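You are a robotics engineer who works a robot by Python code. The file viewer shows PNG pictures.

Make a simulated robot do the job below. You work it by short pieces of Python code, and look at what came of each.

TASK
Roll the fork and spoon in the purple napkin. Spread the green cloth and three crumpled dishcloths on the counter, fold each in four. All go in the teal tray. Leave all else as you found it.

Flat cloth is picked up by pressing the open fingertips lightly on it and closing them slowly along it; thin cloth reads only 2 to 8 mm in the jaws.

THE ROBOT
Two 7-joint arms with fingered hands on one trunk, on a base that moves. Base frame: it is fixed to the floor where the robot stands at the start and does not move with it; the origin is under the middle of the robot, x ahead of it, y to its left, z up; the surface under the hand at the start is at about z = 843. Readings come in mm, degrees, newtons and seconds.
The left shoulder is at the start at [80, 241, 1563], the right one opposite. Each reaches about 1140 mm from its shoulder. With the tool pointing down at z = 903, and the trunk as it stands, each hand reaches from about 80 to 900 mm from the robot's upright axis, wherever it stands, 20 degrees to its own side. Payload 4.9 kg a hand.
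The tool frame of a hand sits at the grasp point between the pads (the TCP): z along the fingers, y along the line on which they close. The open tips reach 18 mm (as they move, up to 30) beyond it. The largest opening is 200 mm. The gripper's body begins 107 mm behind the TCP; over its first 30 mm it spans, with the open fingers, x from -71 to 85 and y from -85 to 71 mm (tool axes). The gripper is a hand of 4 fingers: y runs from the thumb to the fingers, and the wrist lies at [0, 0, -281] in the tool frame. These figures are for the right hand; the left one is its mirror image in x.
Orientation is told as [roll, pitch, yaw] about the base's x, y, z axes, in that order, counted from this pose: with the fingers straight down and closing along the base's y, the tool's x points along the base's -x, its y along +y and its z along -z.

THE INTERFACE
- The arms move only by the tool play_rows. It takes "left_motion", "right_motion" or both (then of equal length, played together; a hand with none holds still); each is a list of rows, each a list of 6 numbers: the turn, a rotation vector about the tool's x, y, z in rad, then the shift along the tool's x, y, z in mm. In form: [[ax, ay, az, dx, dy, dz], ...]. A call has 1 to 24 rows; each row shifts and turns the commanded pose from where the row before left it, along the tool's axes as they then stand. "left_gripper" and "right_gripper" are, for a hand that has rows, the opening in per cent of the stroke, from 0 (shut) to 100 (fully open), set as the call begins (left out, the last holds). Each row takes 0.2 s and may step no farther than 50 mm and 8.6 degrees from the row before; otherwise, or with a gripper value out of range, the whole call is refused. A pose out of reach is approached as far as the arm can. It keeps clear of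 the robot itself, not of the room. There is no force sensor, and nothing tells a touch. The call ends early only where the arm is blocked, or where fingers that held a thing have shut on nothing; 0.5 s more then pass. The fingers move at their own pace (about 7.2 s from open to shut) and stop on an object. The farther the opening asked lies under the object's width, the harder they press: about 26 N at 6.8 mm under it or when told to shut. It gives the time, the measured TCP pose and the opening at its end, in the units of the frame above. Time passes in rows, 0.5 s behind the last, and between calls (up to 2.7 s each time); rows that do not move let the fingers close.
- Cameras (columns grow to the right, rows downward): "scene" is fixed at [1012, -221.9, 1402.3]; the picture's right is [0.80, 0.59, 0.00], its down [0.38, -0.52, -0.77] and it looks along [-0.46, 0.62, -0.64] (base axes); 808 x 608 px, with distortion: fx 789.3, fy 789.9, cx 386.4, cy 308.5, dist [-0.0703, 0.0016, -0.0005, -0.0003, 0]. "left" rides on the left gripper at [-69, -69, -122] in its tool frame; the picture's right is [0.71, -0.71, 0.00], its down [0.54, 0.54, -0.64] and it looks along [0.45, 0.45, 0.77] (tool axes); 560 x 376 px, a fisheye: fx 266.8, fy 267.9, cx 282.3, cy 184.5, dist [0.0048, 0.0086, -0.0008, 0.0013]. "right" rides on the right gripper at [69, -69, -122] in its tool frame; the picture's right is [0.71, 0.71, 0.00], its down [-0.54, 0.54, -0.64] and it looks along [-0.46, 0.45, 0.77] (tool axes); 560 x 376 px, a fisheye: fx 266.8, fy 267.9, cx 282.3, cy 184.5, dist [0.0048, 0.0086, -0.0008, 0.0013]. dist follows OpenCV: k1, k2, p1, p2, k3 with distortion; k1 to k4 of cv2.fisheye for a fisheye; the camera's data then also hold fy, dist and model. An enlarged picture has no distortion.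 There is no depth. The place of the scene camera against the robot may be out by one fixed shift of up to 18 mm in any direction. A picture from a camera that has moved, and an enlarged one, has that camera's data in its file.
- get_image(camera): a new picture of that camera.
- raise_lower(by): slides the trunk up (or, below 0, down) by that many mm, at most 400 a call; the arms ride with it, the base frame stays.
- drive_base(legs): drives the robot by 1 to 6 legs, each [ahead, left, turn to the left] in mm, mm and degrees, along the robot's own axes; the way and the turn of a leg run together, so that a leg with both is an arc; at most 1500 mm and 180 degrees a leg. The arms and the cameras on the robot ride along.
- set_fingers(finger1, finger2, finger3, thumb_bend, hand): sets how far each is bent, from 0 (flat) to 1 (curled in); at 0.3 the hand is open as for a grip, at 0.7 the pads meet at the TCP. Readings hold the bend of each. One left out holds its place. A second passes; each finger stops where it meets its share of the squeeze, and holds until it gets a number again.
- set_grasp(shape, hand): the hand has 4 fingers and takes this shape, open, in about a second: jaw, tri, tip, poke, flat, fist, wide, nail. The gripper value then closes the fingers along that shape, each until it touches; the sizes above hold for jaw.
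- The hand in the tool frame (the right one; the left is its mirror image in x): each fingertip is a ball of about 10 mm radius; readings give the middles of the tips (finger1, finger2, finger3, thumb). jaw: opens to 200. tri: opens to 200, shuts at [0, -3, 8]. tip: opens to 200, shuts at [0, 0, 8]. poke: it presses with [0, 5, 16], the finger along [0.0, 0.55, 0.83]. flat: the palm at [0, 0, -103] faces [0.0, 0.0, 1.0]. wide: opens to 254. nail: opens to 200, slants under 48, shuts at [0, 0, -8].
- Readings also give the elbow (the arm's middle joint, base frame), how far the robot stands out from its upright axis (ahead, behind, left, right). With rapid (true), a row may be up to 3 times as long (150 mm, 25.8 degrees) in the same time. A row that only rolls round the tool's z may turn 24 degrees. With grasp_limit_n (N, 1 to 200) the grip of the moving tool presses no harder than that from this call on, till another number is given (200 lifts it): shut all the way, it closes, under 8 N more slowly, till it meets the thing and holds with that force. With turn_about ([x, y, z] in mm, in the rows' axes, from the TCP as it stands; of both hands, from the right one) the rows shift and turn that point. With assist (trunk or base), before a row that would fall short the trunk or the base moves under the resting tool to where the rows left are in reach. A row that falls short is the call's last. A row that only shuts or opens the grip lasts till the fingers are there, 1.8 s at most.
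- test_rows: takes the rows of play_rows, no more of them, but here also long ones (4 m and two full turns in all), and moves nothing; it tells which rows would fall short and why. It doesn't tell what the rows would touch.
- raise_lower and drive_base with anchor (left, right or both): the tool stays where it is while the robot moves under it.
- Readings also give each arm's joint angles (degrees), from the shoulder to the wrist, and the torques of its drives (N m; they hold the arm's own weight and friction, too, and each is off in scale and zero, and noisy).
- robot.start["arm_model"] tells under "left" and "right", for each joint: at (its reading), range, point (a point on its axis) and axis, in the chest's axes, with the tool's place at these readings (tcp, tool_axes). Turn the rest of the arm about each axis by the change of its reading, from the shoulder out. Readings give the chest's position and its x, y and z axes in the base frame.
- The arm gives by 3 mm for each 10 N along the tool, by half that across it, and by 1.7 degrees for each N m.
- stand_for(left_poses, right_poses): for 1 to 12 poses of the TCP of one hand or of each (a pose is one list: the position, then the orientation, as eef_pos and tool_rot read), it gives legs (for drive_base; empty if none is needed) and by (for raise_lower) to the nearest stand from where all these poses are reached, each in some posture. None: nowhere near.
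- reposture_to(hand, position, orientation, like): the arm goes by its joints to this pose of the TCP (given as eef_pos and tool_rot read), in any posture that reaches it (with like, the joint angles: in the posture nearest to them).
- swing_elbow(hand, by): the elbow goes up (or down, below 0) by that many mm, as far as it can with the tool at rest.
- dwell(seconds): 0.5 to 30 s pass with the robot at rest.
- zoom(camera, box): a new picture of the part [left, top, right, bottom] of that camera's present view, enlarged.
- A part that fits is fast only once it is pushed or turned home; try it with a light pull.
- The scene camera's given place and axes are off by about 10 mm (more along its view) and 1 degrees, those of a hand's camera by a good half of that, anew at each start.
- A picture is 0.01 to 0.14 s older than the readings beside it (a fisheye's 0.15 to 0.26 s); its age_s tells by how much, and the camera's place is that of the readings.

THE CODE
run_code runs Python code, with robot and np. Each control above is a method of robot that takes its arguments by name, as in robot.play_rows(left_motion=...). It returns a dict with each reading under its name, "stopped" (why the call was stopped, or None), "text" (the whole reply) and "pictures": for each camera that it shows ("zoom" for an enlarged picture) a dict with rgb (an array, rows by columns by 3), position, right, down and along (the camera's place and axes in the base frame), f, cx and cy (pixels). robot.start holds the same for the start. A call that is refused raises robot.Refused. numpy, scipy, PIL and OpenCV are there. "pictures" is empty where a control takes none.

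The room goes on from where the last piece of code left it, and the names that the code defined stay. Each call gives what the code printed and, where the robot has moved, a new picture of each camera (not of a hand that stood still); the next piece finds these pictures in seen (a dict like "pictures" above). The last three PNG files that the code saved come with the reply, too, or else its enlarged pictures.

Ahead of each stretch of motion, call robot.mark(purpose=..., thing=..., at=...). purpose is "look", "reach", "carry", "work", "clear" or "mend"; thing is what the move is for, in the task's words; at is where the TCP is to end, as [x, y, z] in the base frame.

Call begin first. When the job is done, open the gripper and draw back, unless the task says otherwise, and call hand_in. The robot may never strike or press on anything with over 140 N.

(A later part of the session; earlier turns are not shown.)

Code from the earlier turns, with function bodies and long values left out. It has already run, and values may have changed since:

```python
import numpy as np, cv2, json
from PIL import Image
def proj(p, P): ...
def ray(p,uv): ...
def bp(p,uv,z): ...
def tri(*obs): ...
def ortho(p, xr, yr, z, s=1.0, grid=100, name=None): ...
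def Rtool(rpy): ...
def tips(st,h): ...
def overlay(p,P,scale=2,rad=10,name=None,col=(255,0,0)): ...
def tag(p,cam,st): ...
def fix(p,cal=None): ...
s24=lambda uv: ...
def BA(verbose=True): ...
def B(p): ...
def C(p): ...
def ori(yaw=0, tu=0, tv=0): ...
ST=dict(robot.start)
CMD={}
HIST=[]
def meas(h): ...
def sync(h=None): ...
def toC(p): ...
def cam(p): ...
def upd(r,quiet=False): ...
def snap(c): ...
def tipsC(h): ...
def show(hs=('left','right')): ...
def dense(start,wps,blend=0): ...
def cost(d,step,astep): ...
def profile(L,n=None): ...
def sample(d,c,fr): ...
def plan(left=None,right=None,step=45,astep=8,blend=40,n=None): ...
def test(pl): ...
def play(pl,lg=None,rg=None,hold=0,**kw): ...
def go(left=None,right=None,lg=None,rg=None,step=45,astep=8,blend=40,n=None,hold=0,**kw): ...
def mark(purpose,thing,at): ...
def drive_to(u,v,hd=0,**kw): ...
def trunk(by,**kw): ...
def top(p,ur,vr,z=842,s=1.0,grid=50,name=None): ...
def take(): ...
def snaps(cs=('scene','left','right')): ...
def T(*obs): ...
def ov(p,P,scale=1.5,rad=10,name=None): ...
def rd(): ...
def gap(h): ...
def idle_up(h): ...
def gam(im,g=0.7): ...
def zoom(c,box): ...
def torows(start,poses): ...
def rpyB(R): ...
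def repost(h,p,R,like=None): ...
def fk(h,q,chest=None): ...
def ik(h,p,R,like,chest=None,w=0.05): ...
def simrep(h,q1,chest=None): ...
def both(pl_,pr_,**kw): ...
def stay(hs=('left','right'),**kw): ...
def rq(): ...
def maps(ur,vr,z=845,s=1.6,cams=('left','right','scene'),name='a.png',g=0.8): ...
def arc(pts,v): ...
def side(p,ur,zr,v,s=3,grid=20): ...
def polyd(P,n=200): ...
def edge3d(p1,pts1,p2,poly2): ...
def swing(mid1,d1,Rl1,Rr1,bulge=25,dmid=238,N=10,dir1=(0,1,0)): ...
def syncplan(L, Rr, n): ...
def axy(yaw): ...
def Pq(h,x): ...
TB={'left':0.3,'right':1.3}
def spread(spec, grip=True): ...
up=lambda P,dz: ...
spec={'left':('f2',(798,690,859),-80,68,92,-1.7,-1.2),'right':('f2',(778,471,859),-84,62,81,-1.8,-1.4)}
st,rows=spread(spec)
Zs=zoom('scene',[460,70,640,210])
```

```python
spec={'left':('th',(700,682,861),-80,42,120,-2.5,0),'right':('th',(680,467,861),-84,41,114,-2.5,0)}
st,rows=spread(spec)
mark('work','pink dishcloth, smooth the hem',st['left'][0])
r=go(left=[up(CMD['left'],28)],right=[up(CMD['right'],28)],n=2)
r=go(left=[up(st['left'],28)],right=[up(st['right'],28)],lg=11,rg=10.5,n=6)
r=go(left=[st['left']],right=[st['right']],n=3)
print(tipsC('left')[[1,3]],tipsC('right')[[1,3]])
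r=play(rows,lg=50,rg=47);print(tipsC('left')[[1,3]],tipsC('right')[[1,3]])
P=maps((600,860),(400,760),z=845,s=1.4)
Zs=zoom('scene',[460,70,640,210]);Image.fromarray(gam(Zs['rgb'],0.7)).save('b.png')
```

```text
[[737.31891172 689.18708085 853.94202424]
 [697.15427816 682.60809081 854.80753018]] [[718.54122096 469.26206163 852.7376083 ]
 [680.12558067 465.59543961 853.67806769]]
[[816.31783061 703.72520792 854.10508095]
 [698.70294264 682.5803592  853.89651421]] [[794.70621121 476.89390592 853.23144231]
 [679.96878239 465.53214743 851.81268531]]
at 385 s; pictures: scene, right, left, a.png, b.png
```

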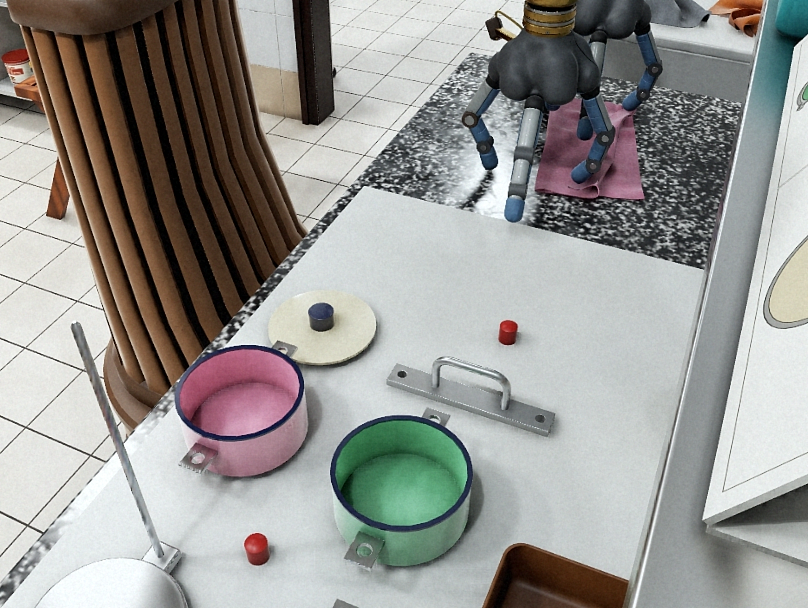

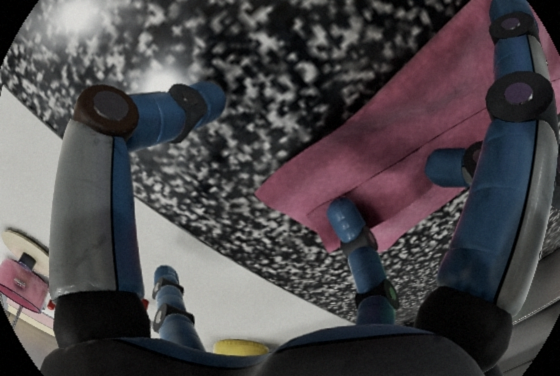

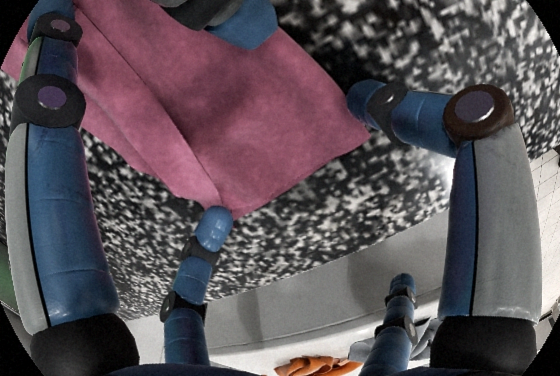

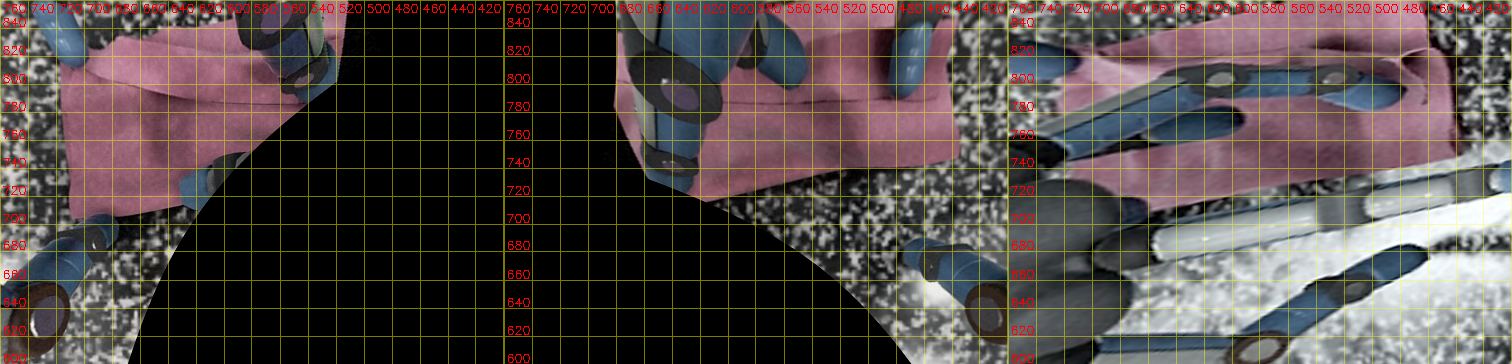

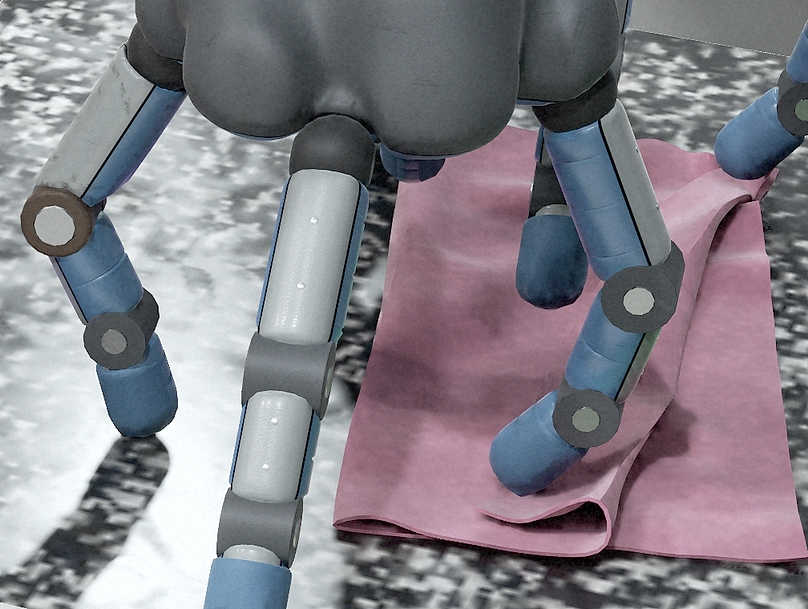

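```python
mark('mend','pink dishcloth, smooth the hem',(760,680,905))
r=go(left=[up(CMD['left'],30)],right=[up(CMD['right'],30)],n=2)
r=go(left=[(Pq('left',(745,680,910)),ori(-78,2))],right=[(Pq('right',(775,460,910)),ori(-70,2))],lg=12,rg=12,n=9)
show()
P=maps((660,920),(400,760),z=845,s=1.4)
Zs=zoom('scene',[500,70,680,210]);Image.fromarray(gam(Zs['rgb'],0.7)).save('b.png')
```

```text
left tcp [743. 680. 911.] err [-0.3 -0.3  0. ] 0.1 w 24.5 tip q [2.6, 2.5, -14.5, 86.5, 0.2, -86.8, 24.2] elbow [ 326.  765. 1243.]
right tcp [774.6 458.4 908.8] err [ 0.4  0.1 -0.5] 0.3 w 24.8 tip q [37.5, 33.3, -93.9, 77.8, 32.6, -76.3, 29.2] elbow [ 482.  176. 1313.]
t 387.9 base [186. 534.] -0.5 chest z 1687.6
at 388 s; pictures: scene, right, left, a.png, b.png
```

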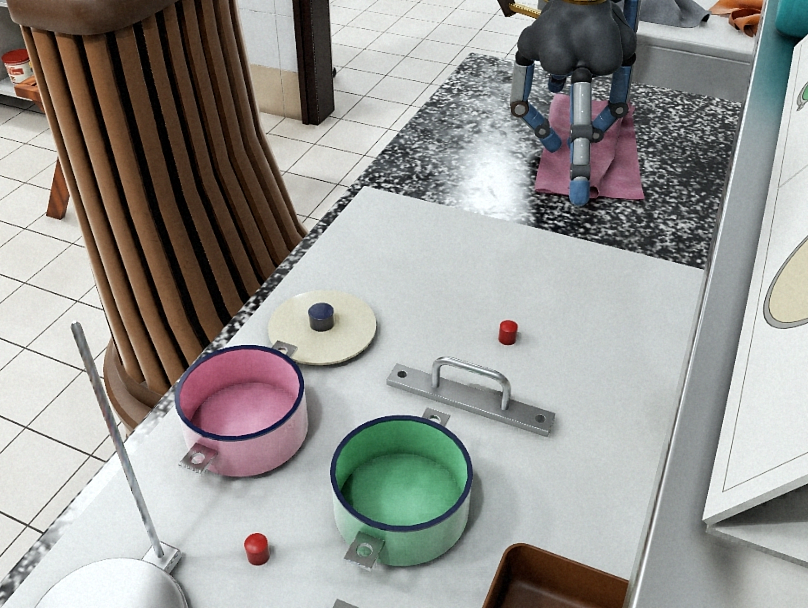

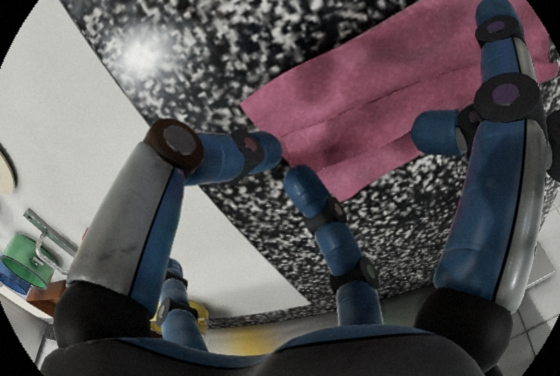

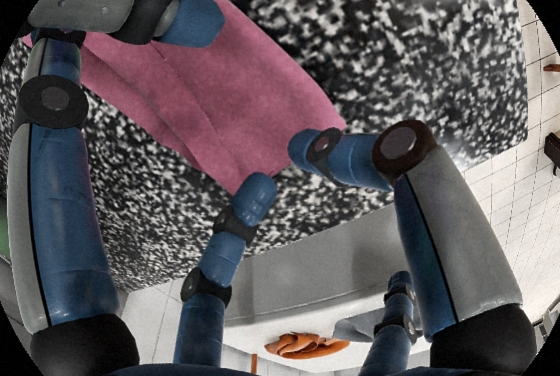

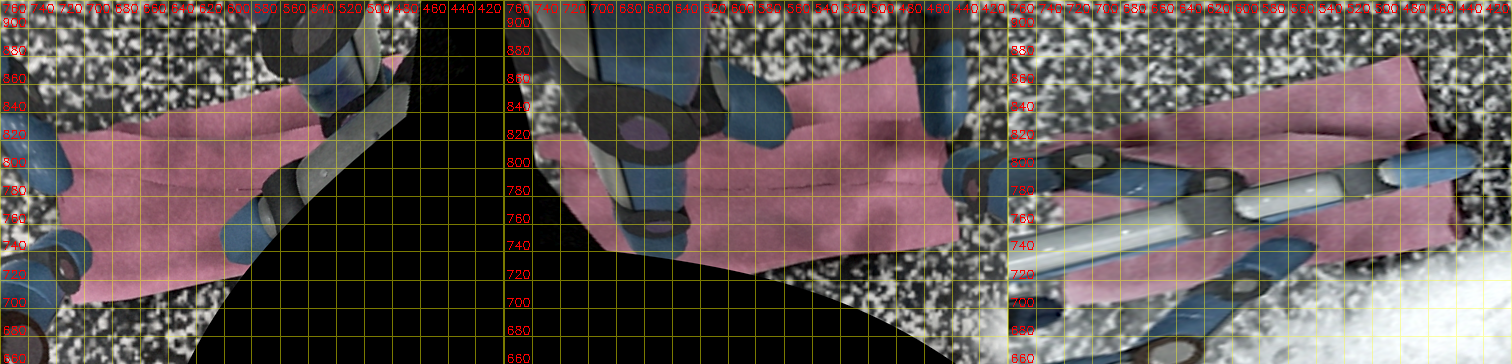

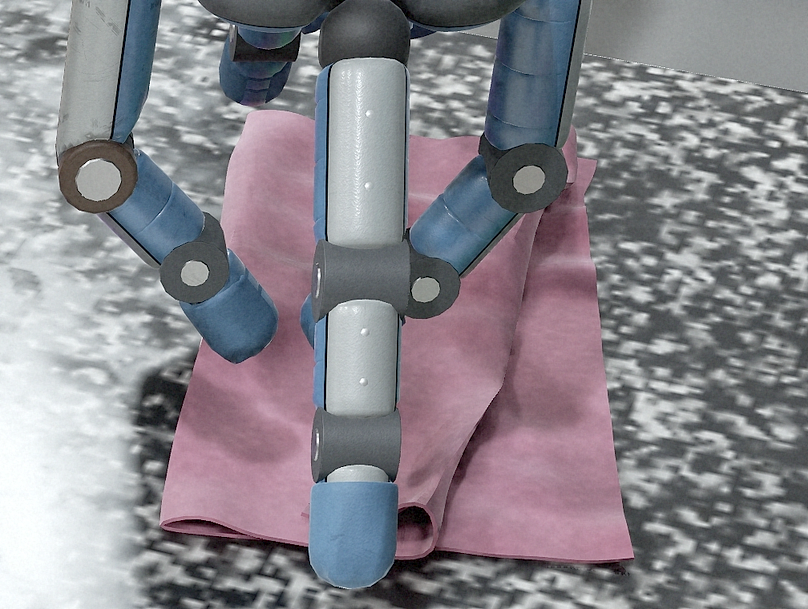

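```python
def spread2(spec):
    # spec[h]=(holder, (u,v) of holder, yaw, spacing0, spacing1, z holder tip, z stroking tip at start, at end)
    st={};rows={};n=int(max(np.ceil(abs(s[4]-s[3])/27.8/0.2) for s in spec.values()))
    for h,(who,x,yaw,s0,s1,zh,za,zb) in spec.items():
        sg=-1 if who=='f2' else 1;e=axy(yaw)*sg
        def pose(f):
            s=s0+(s1-s0)*f;zs=za+(zb-za)*f;t=np.degrees(np.arcsin((zs-zh)/s))*sg+TB[h]
            a=axy(yaw);R=ori(yaw,t*a[0],t*a[1]);m=np.array([x[0],x[1],0])+e*s/2;m[2]=(zh+zs)/2
            return (Pq(h,m-8*R[:,2]),R)
        st[h]=pose(0);rows[h]=[pose(min(1,(i+1)*0.2*27.8/abs(s1-s0))) for i in range(n)]
    return st,rows
spec={'left':('th',(752,675),-69,44,92,850.5,853.6,852.3),'right':('th',(762,461),-69,44,124,850.5,853.6,852.3)}
st,rows=spread2(spec)
mark('work','pink dishcloth, smooth the hem',st['right'][0])
r=go(left=[up(st['left'],25),st['left']],right=[up(st['right'],25),st['right']],step=18,blend=15)
print(tipsC('left')[[1,3]],tipsC('right')[[1,3]])
r=play(rows,lg=36,rg=52);print(tipsC('left')[[1,3]],tipsC('right')[[1,3]])
P=maps((660,920),(400,760),z=845,s=1.4)
Zs=zoom('scene',[500,70,680,210]);Image.fromarray(gam(Zs['rgb'],0.7)).save('b.png')
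```

```text
[[791.07716274 690.99241699 855.33600461]
 [750.61375883 675.01123573 852.38900791]] [[800.44216892 474.26811885 854.82021655]
 [762.94052015 459.25062713 852.88339384]]
[[835.56532842 708.28699777 855.31869982]
 [750.64794322 675.43202977 852.19319704]] [[875.83505891 503.40424344 854.09042098]
 [761.25405038 459.34414226 850.90451938]]
at 393 s; pictures: scene, right, left, a.png, b.png
```

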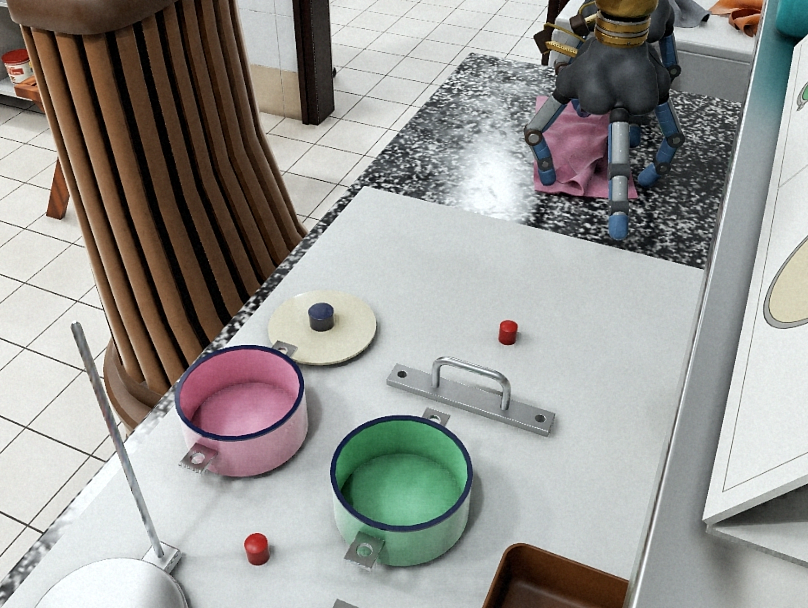

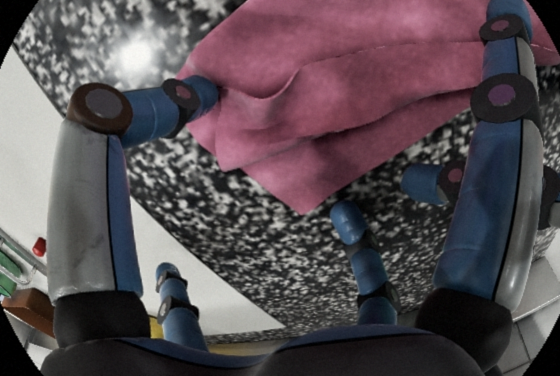

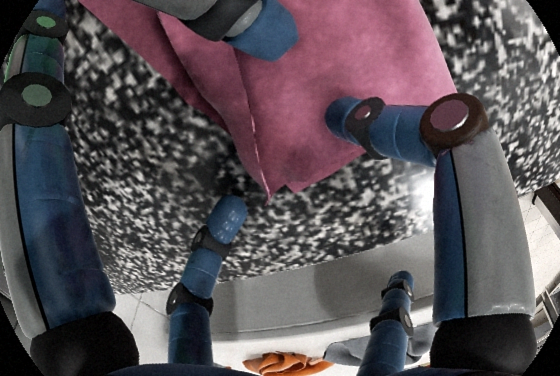

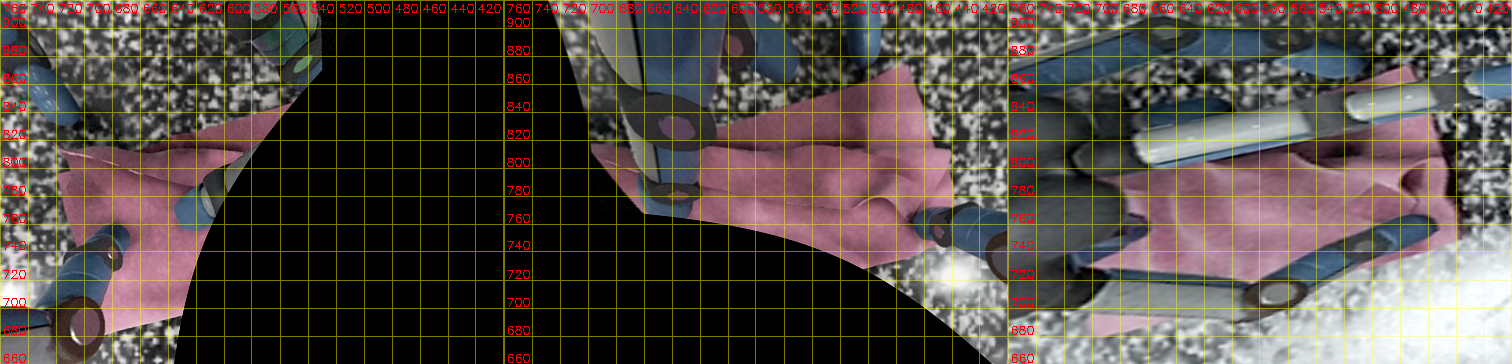

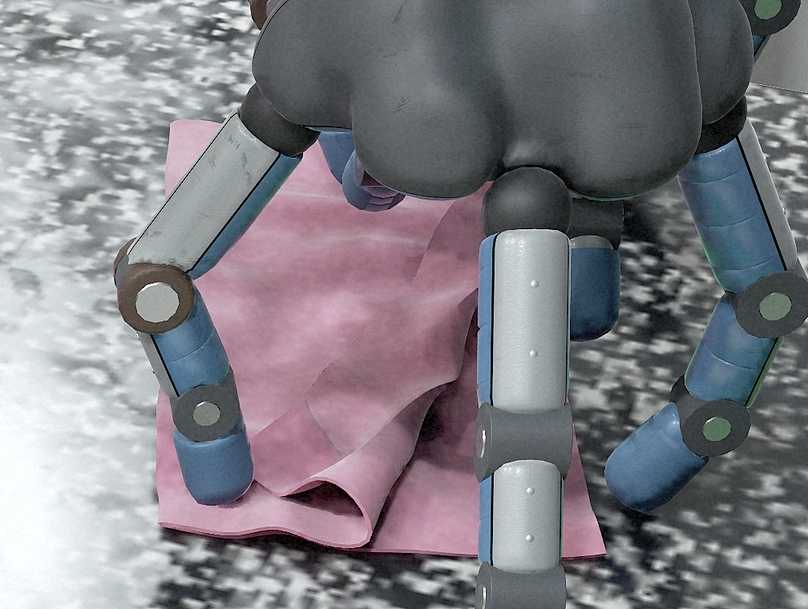

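```python
show()
for t in HIST[-8:]:
    print([l for l in t.split('\n') if 'fingertips' in l or 'time_s' in l])
Zl=zoom('left',[190,50,370,230]);Zr=zoom('right',[170,30,370,230])
Image.fromarray(gam(np.hstack([Zl['rgb'],Zr['rgb']]),0.7)).save('b.png')
```

```text
left tcp [792.9 691.4 861.4] err [-0.1 -0.3  1. ] 0.1 w 71.0 tip q [1.7, 11.0, -13.9, 69.2, 1.8, -78.6, 32.7] elbow [ 391.  767. 1257.]
right tcp [818.6 481.3 860.3] err [-0.2 -0.1  1.6] 0.9 w 104.2 tip q [20.6, 36.5, -85.0, 58.0, 39.1, -66.2, 24.8] elbow [ 531.  236. 1331.]
t 392.9 base [186. 534.] -0.5 chest z 1688.0
['time_s: 378.7', 'left_fingertips: [[-146.0, 0.0, -13.2], [-1.1, 46.0, 8.0], [146.6, 0.4, -12.7], [-1.1, -45.5, 8.4]]', 'right_fingertips: [[145.4, -0.3, -13.2], [1.6, 40.0, 9.0], [-145.9, 0.6, -12.2], [-0.2, -39.5, 8.0]]']
['time_s: 380.4', 'left_fingertips: [[-142.1, -0.2, -8.5], [-0.4, 16.6, 5.3], [143.2, 0.1, -9.8], [0.1, -18.8, 7.3]]', 'right_fingertips: [[142.3, 0.2, -9.7], [0.3, 14.9, 5.1], [-142.0, -0.6, -9.9], [-0.2, -17.9, 6.0]]']
['time_s: 381.5', 'left_fingertips: [[-143.0, -0.3, -9.7], [0.0, 19.9, 7.9], [146.0, 1.2, -12.9], [0.5, -20.8, 8.6]]', 'right_fingertips: [[145.9, -0.2, -13.5], [-0.5, 19.0, 8.0], [-145.2, 0.0, -12.7], [-0.2, -19.6, 7.8]]']
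['time_s: 384.8', 'left_fingertips: [[-143.0, -0.3, -9.7], [0.2, 60.2, 8.0], [146.0, 1.2, -12.9], [-0.2, -59.3, 8.0]]', 'right_fingertips: [[145.9, -0.2, -13.5], [-0.8, 58.4, 8.6], [-145.2, 0.0, -12.7], [-0.3, -56.9, 7.4]]']
['time_s: 385.7', 'left_fingertips: [[-143.0, -0.3, -9.7], [0.2, 60.2, 8.0], [146.0, 1.2, -12.9], [-0.2, -59.3, 8.0]]', 'right_fingertips: [[145.9, -0.2, -13.5], [0.6, 57.3, 8.0], [-145.2, 0.0, -12.7], [-0.3, -56.9, 7.4]]']
['time_s: 387.9', 'left_fingertips: [[-140.7, 0.3, -9.5], [-0.1, 18.0, 6.2], [144.4, 0.2, -11.6], [0.2, -19.4, 7.2]]', 'right_fingertips: [[143.1, 0.9, -10.7], [-0.3, 16.5, 5.4], [-143.3, 0.1, -9.4], [0.1, -18.5, 5.9]]']
['time_s: 389.4', 'left_fingertips: [[-141.8, 0.0, -10.0], [0.4, 22.3, 8.3], [145.6, 0.3, -12.6], [-0.1, -21.3, 7.9]]', 'right_fingertips: [[144.8, 0.2, -12.5], [-0.3, 20.4, 8.0], [-142.5, 0.0, -10.8], [-0.8, -20.0, 6.2]]']
['time_s: 392.9', 'left_fingertips: [[-146.0, 0.0, -12.8], [0.6, 45.7, 7.2], [143.9, -0.1, -11.5], [0.2, -45.4, 8.1]]', 'right_fingertips: [[144.8, 0.2, -12.5], [0.3, 61.2, 7.6], [-142.5, 0.0, -10.8], [-0.2, -61.6, 8.0]]']
at 393 s; pictures: b.png
```

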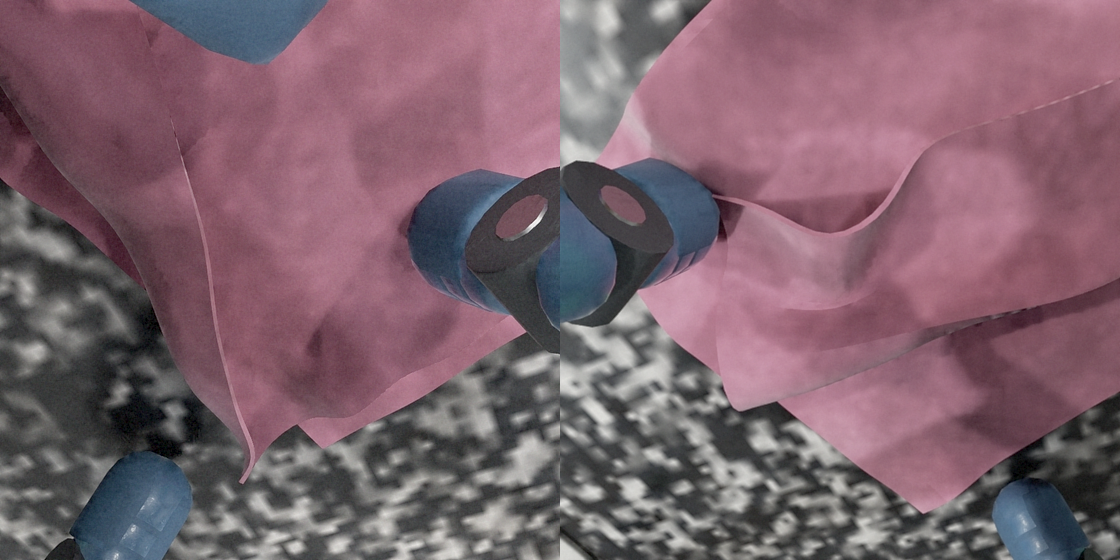

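```python
mark('mend','pink dishcloth, smooth the hem',(775,468,895))
r=go(left=[up(CMD['left'],30)],right=[up(CMD['right'],30)],n=2);t0=ST['time_s'];g0=(gap('left'),gap('right'))
r=go(left=[(Pq('left',(775,680,905)),ori(-69,1))],right=[(Pq('right',(800,474,905)),ori(-69,1))],lg=12,rg=12,n=2);print(g0,ST['time_s']-t0,gap('left'),gap('right'))
r=go(left=[(Pq('left',(768,676,905)),ori(-69,1))],right=[(Pq('right',(780,462,905)),ori(-69,1))],n=2);print(ST['time_s']-t0,gap('left'),gap('right'))
P=maps((660,920),(400,760),z=845,s=1.4)
Zs=zoom('scene',[500,70,680,210]);Image.fromarray(gam(Zs['rgb'],0.7)).save('b.png')
```

```text
(91.5, 123.3) 1.6000000000000227 40.5 41.6
2.7000000000000455 43.0 43.6
at 397 s; pictures: scene, right, left, a.png, b.png
```

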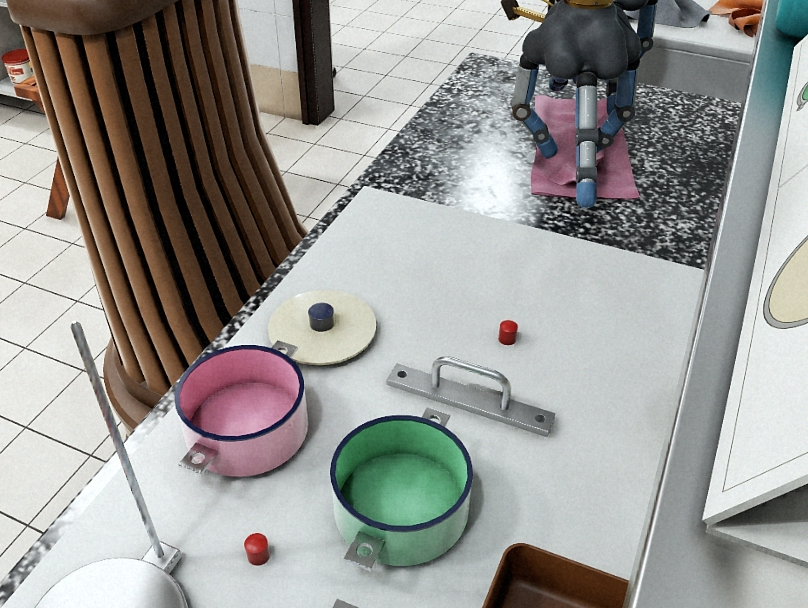

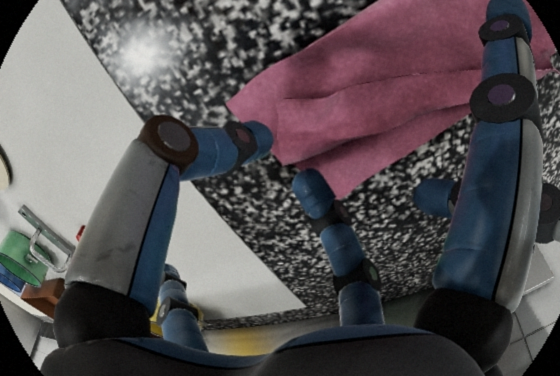

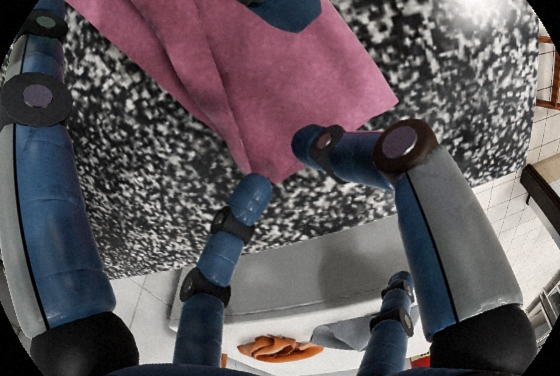

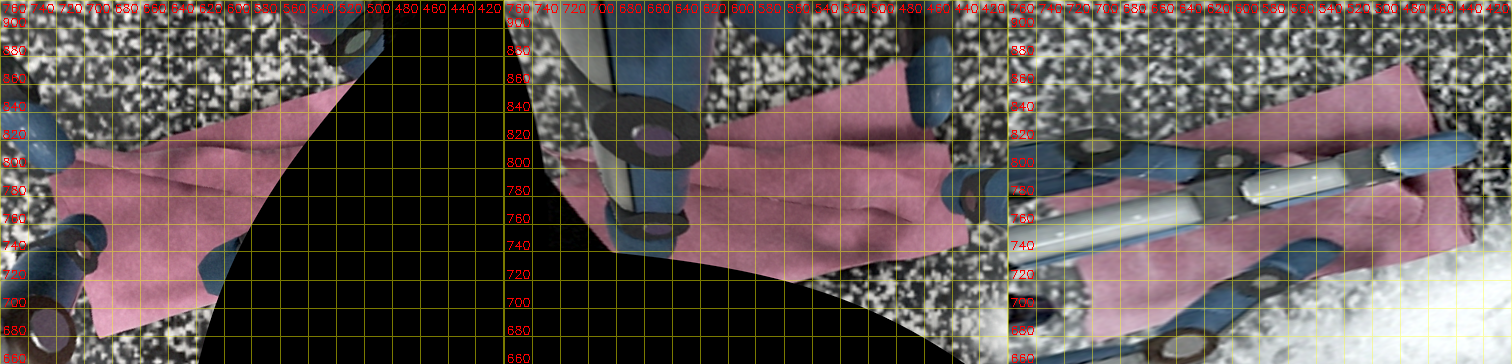

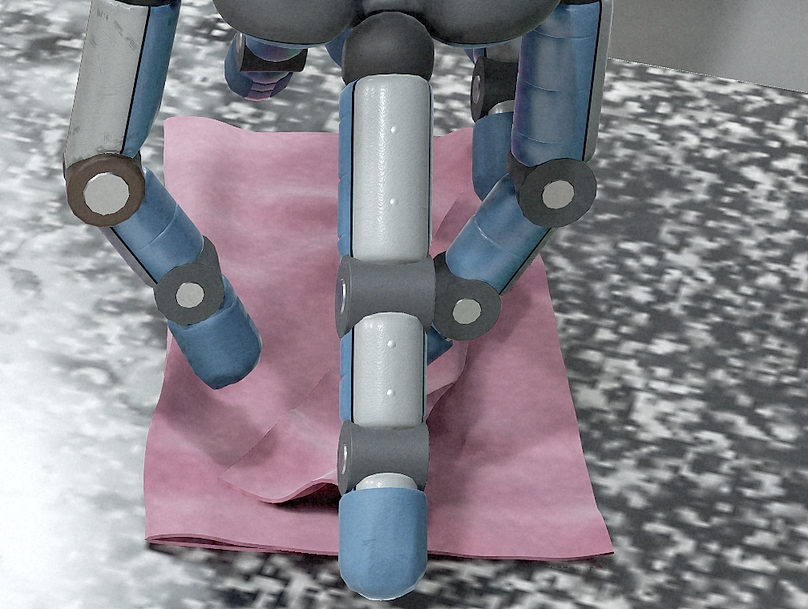

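```python
def press2(h,pth,yaw,s,zt,zf):
    a=axy(yaw);t=np.degrees(np.arcsin((zf-zt)/s))+TB[h];R=ori(yaw,t*a[0],t*a[1]);m=np.array([pth[0],pth[1],0])+a*s/2;m[2]=(zt+zf)/2
    return (Pq(h,m-8*R[:,2]),R)
S=press2('right',(745,492),-75,43,850.2,851.0)
mark('work','pink dishcloth, smooth the hem',S[0])
r=go(left=[((765,760,950),ori(-72,2)),((760,790,990),ori(-75,3))],right=[up(S,38),up(S,30)],n=5)
r=go(right=[S],n=3);print(tipsC('right')[[1,3]])
r=stay(['right'],rg=58);print(tipsC('right')[[1,3]])
P=maps((640,920),(400,760),z=845,s=1.4)
Zs=zoom('scene',[480,70,680,210]);Image.fromarray(gam(Zs['rgb'],0.7)).save('b.png')
```

```text
[[785.6036879  501.39426868 853.96522099]
 [745.23217023 490.25878968 852.60446063]]
[[827.80766794 513.28397713 854.49653197]
 [682.73680363 474.61154043 850.14027566]]
at 402 s; pictures: scene, right, left, a.png, b.png
```

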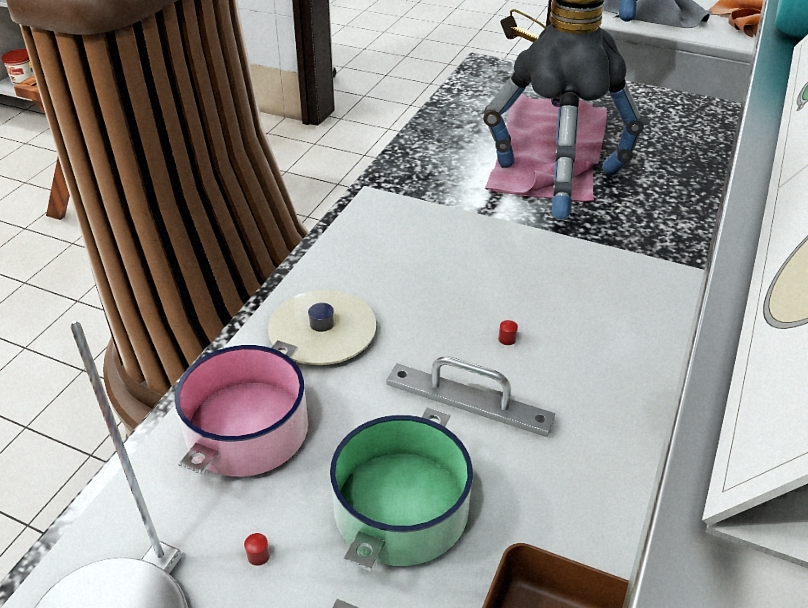

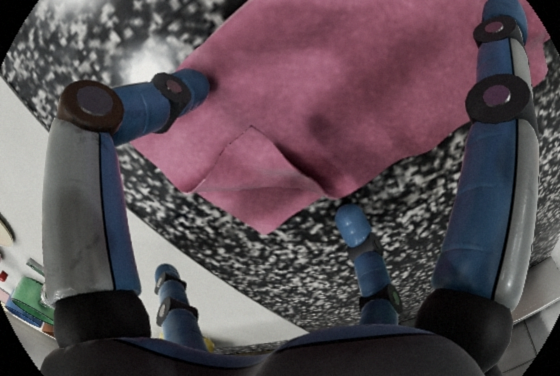

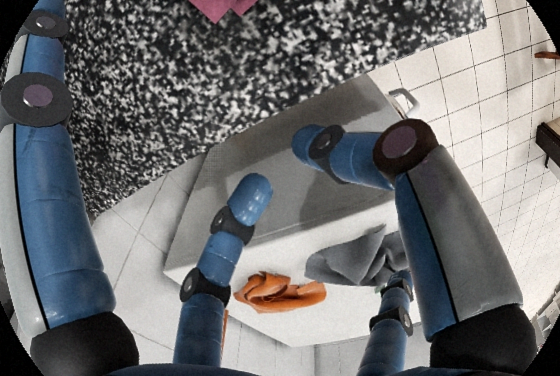

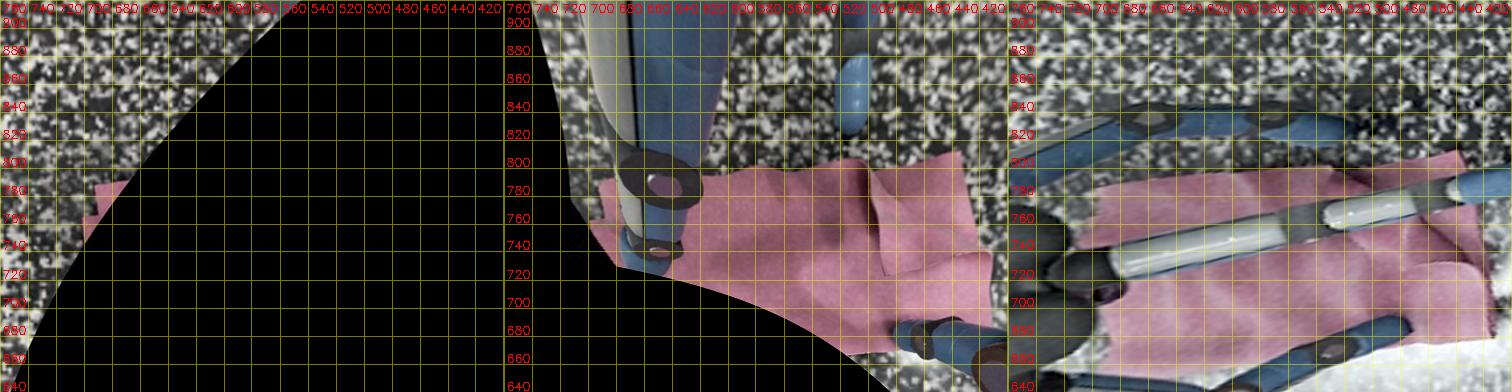

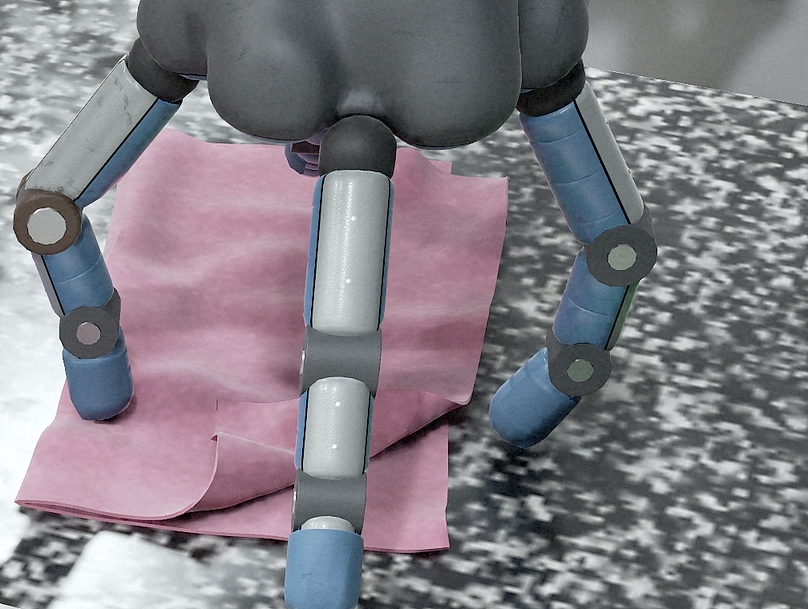

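```python
for t in HIST[-3:]:
    print([l for l in t.split('\n') if 'right_fingertips' in l or 'time_s' in l or 'right_bend' in l or 'right_width' in l or 'right_eef' in l])
Zr=zoom('right',[130,80,370,260]);Zs=zoom('scene',[480,140,620,220])
Image.fromarray(gam(Zr['rgb'],0.7)).save('a.png');Image.fromarray(gam(Zs['rgb'],0.7)).save('b.png')
```

```text
['time_s: 399.1', 'right_eef_pos: [638.6, 649.8, 888.3]', 'right_width: 25.0', 'right_bend: [0.0, 0.65, 0.0, 0.65]', 'right_fingertips: [[143.4, -0.3, -11.4], [0.0, 21.8, 7.1], [-145.3, 0.0, -11.1], [-0.2, -21.8, 7.8]]']
['time_s: 400.0', 'right_eef_pos: [638.9, 649.4, 860.3]', 'right_width: 25.5', 'right_bend: [0.0, 0.65, 0.0, 0.65]', 'right_fingertips: [[143.4, -0.3, -11.4], [0.0, 21.8, 7.1], [-145.3, 0.0, -11.1], [-0.3, -20.1, 7.0]]']
['time_s: 401.5', 'right_eef_pos: [637.4, 649.0, 860.0]', 'right_width: 126.5', 'right_bend: [0.0, 0.47, 0.0, 0.44]', 'right_fingertips: [[143.4, -0.3, -11.4], [0.2, 67.2, 7.5], [-145.3, 0.0, -11.1], [0.4, -83.0, 7.4]]']
at 402 s; pictures: a.png, b.png
```

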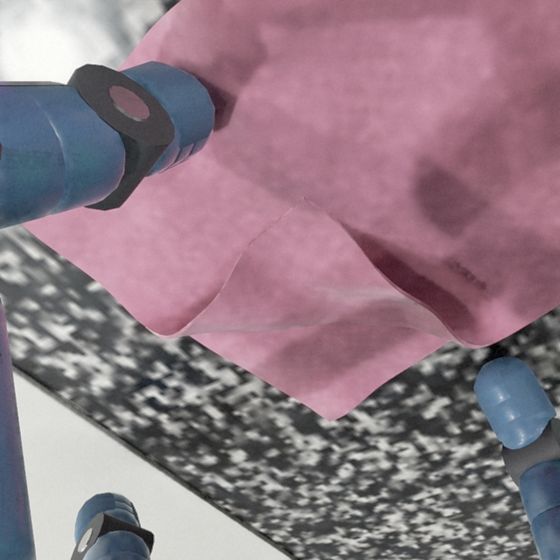

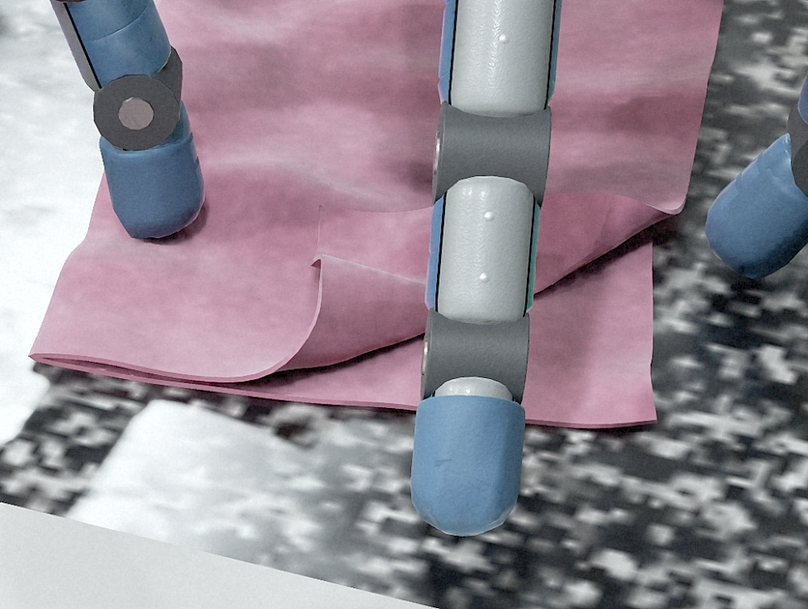

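```python
print(T((Zr,(305,197)),(Zs,(320,206))))
E=edge3d(Zr,[(280,218),(250,245),(230,278),(210,310),(187,330),(168,335)],Zs,[(320,206),(320,250),(313,263),(321,262),(320,310),(300,355),(270,376),(230,381)])
E=edge3d(Zr,[(335,220),(365,255),(400,290),(440,325),(470,344)],Zs,[(320,206),(370,212),(430,207),(545,192),(610,195),(670,212),(685,203)])
print(bp(cam(Zr),(331,420),843),bp(cam(Zs),(655,422),843),bp(cam(Zs),(30,357),845))
```

```text
(array([733.7, 494.1, 850.5]), array([0.4, 0.4]))
(280, 218) [739.3 480.2 841.4] [0.1 0. ]
(250, 245) [743.  465.7 839.9] [0.1 0. ]
(230, 278) [741.4 462.8 856.5] [0.1 0. ]
(210, 310) [742.9 456.4 865.5] [0.1 0. ]
(187, 330) [744.8 446.4 866.5] [0.1 0. ]
(168, 335) [749.  431.7 857. ] [0.1 0. ]
(335, 220) [743.7 497.  850. ] [0.1 0. ]
(365, 255) [756.6 499.2 852.8] [0.1 0.1]
(400, 290) [770.6 503.  856.3] [0.1 0. ]
(440, 325) [787.  508.1 859.2] [0.1 0.1]
(470, 344) [800.4 512.6 858.1] [0.1 0.1]
[827.5 442.  843. ] [824.2 447.5 843. ] [690.5 414.2 845. ]
at 402 s; pictures: none, as the robot has not moved
```

```python
mark('reach','pink dishcloth, middle of the strip',(742,560,945))
r=go(right=[up(CMD['right'],35)],n=2)
pl=plan(right=[((760,520,935),ori(-40,2)),((735,555,950),ori(8,2))],left=[((740,830,1020),ori(-100,3)),((720,850,1040),ori(-120,3))]);r=test(pl)
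if 'short' not in r['text']:
    r=play(pl,rg=21);show()
    P=maps((620,880),(380,740),z=845,s=1.4)
    Zs=zoom('scene',[460,70,660,220]);Image.fromarray(gam(Zs['rgb'],0.7)).save('b.png')
```

```text
every row is in reach
left fingertips at the last pose, as now bent (base frame): [[474.0, 846.0, 1049.0], [539.0, 979.0, 1033.0], [561.0, 1123.0, 1055.0], [498.0, 992.0, 1031.0]]
right fingertips at the last pose, as now bent (base frame): [[463.0, 651.0, 956.0], [574.0, 764.0, 941.0], [732.0, 752.0, 967.0], [621.0, 638.0, 942.0]]
left tcp [ 719.5  850.5 1040.1] err [-0.5  0.5  0.1] 0.2 w 22.8 tip q [14.3, -1.0, -4.0, 108.1, 0.6, -104.0, -39.8] elbow [ 300.  779. 1240.]
right tcp [733.9 555.5 950.6] err [-1.1  0.5  0.6] 0.3 w 41.8 tip q [24.2, 48.4, -107.9, 84.1, 45.9, -71.8, -24.2] elbow [ 579.  193. 1382.]
t 406.3 base [186. 534.] -0.5 chest z 1688.2
at 406 s; pictures: scene, right, left, a.png, b.png
```

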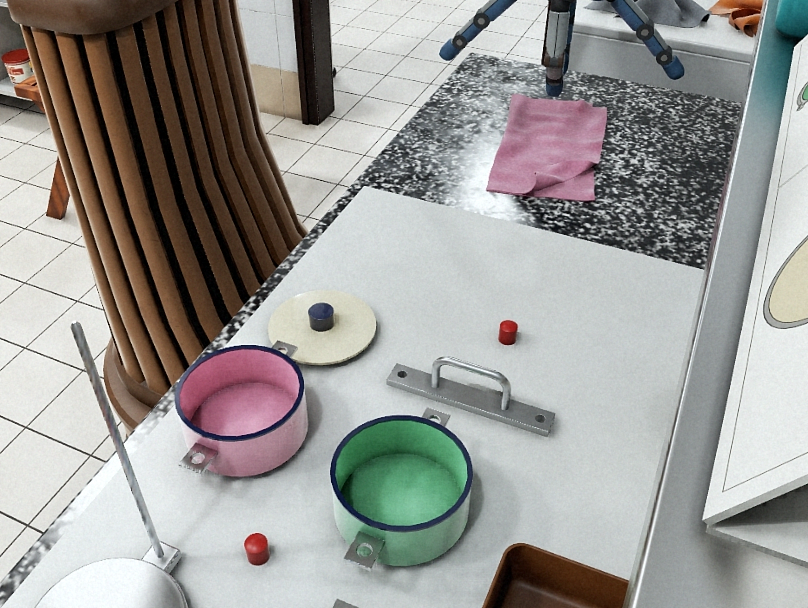

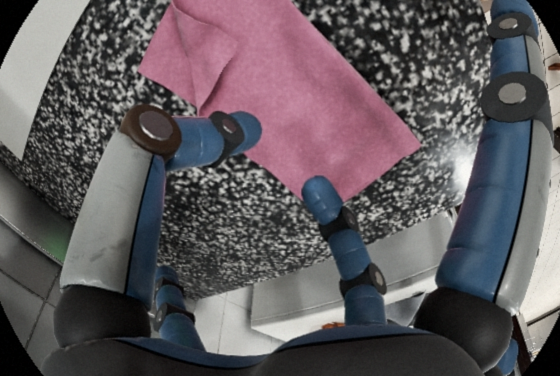

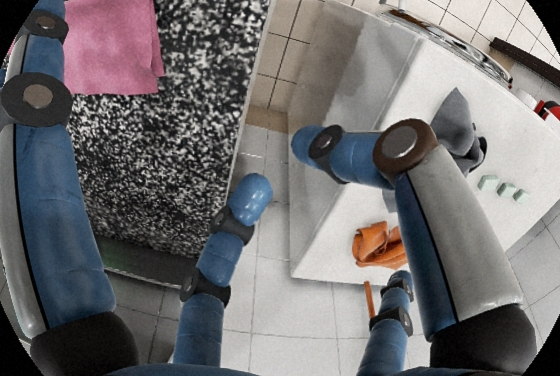

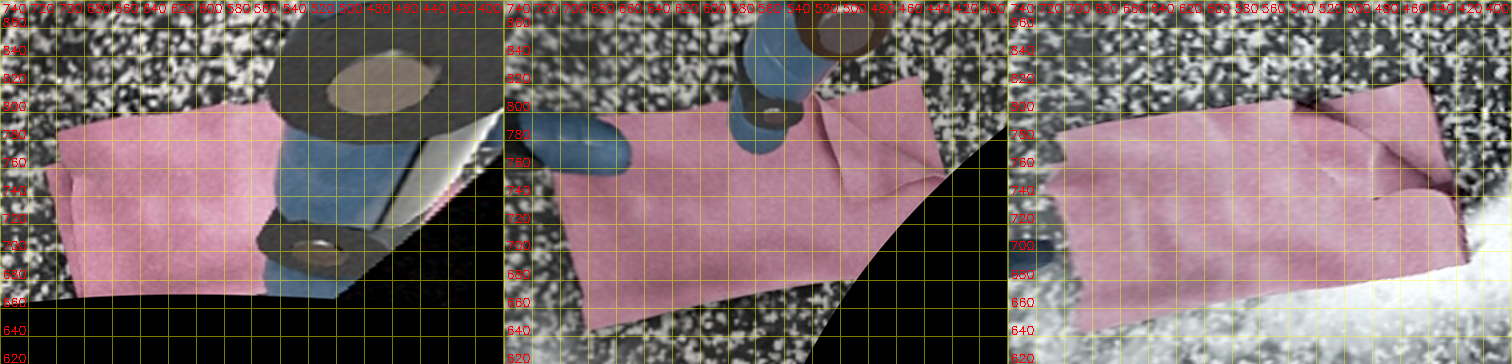

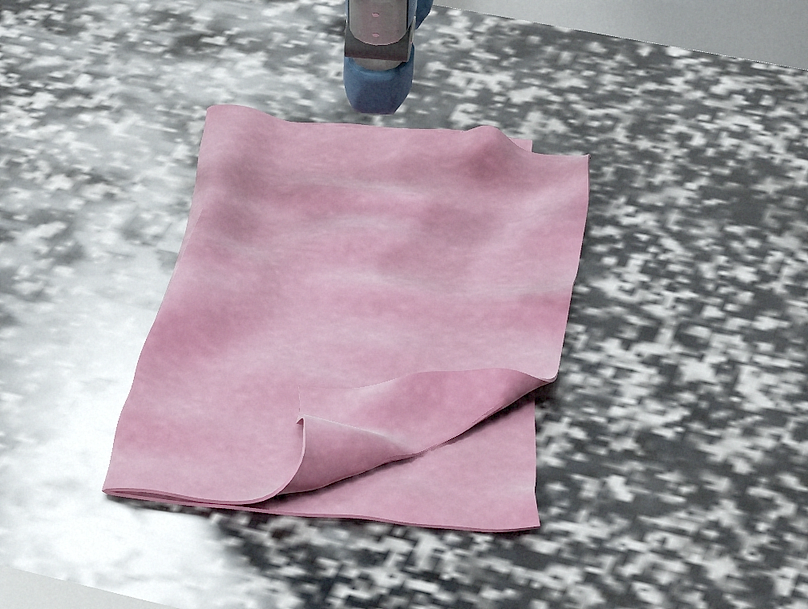

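```python
mark('work','pink dishcloth, second fold',(733,557,858))
r=go(right=[(Pq('right',(733,557.5,885)),ori(10,0.5)),(Pq('right',(733,557.5,858.2)),ori(10,0.5))],step=22,blend=10);tp=tipsC('right');print(tp[[1,3]])
r=stay(['right'],rg=0,grasp_limit_n=14);print(gap('right'),ST['right_fingertips'])
Zs=zoom('scene',[460,70,660,220]);Image.fromarray(gam(Zs['rgb'],0.7)).save('a.png')
if gap('right')>18:
    r=go(right=[(Pq('right',(733,557.5,1000)),ori(10,2))],step=22);print(gap('right'),ST['right_fingertips'])
    Zs=zoom('scene',[460,0,660,150]);Image.fromarray(gam(Zs['rgb'],0.7)).save('b.png')
```

```text
[[726.52370535 585.77870481 851.84460335]
 [737.50292813 527.50081777 852.45660742]]
20.5 [[131.1, -0.2, -2.1], [-0.4, 11.4, 8.4], [-132.7, -0.2, -3.4], [-0.6, -9.1, 7.8]]
18.9 [[115.8, 0.0, 5.8], [-0.3, 11.0, 9.1], [-115.4, -0.2, 6.4], [0.4, -7.9, 8.1]]
at 413 s; pictures: scene, right, a.png, b.png
```

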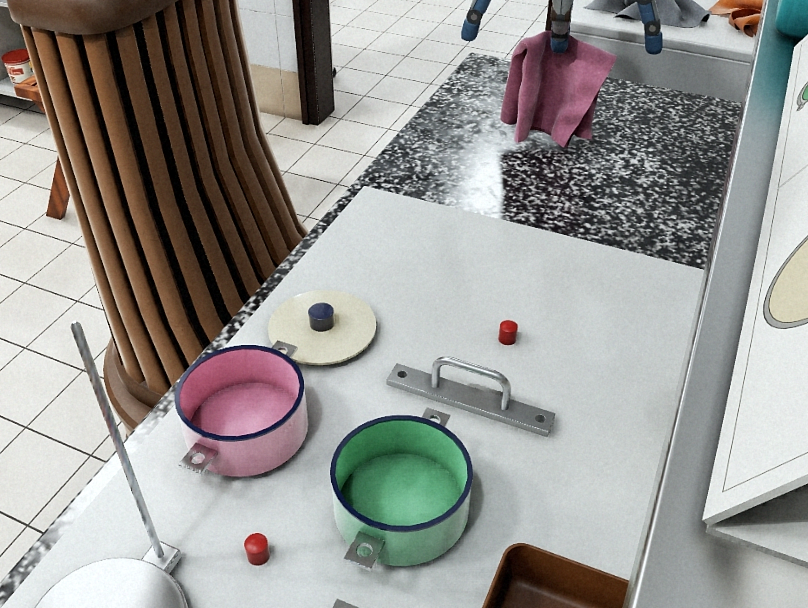

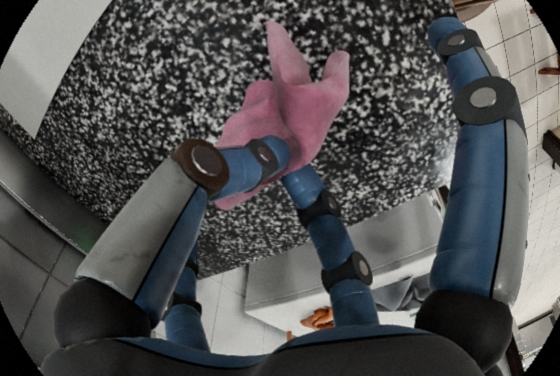

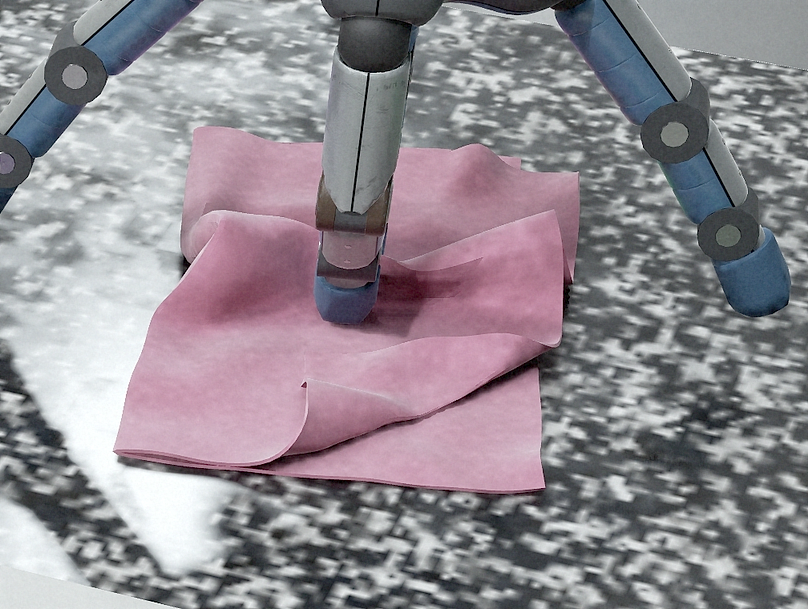

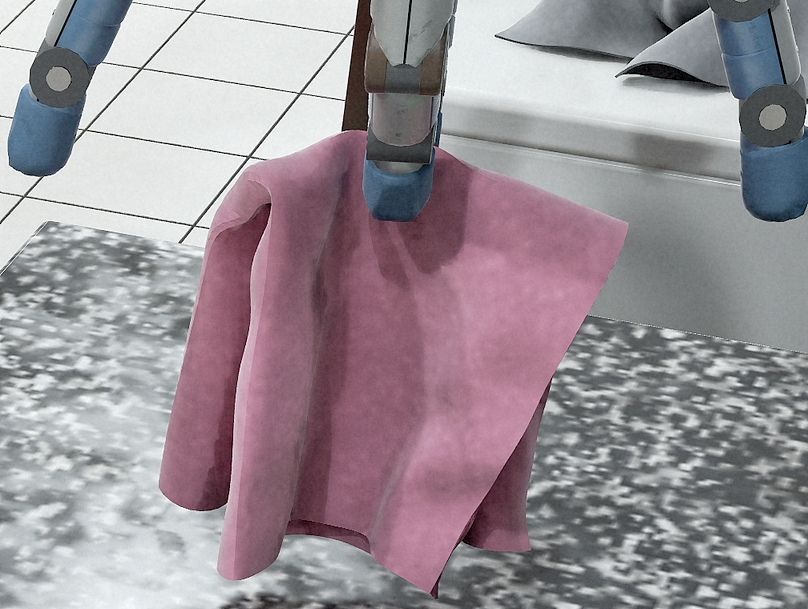

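```python
a=axy(10)
def RT(t): return ori(10,t*a[0],t*a[1])
p0=np.array([733,557.5,0])
W=[(Pq('right',p0-a*d+[0,0,z]),RT(t)) for d,z,t in[(3,976,4),(35,945,10),(85,903,16),(125,878,20),(152,870,22)]]
mark('work','pink dishcloth, second fold',W[-1][0])
r=go(right=W,step=20,blend=25);print(gap('right'))
Zs=zoom('scene',[460,90,660,240]);Image.fromarray(gam(Zs['rgb'],0.7)).save('a.png')
```

```text
19.6
at 416 s; pictures: scene, right, a.png
```

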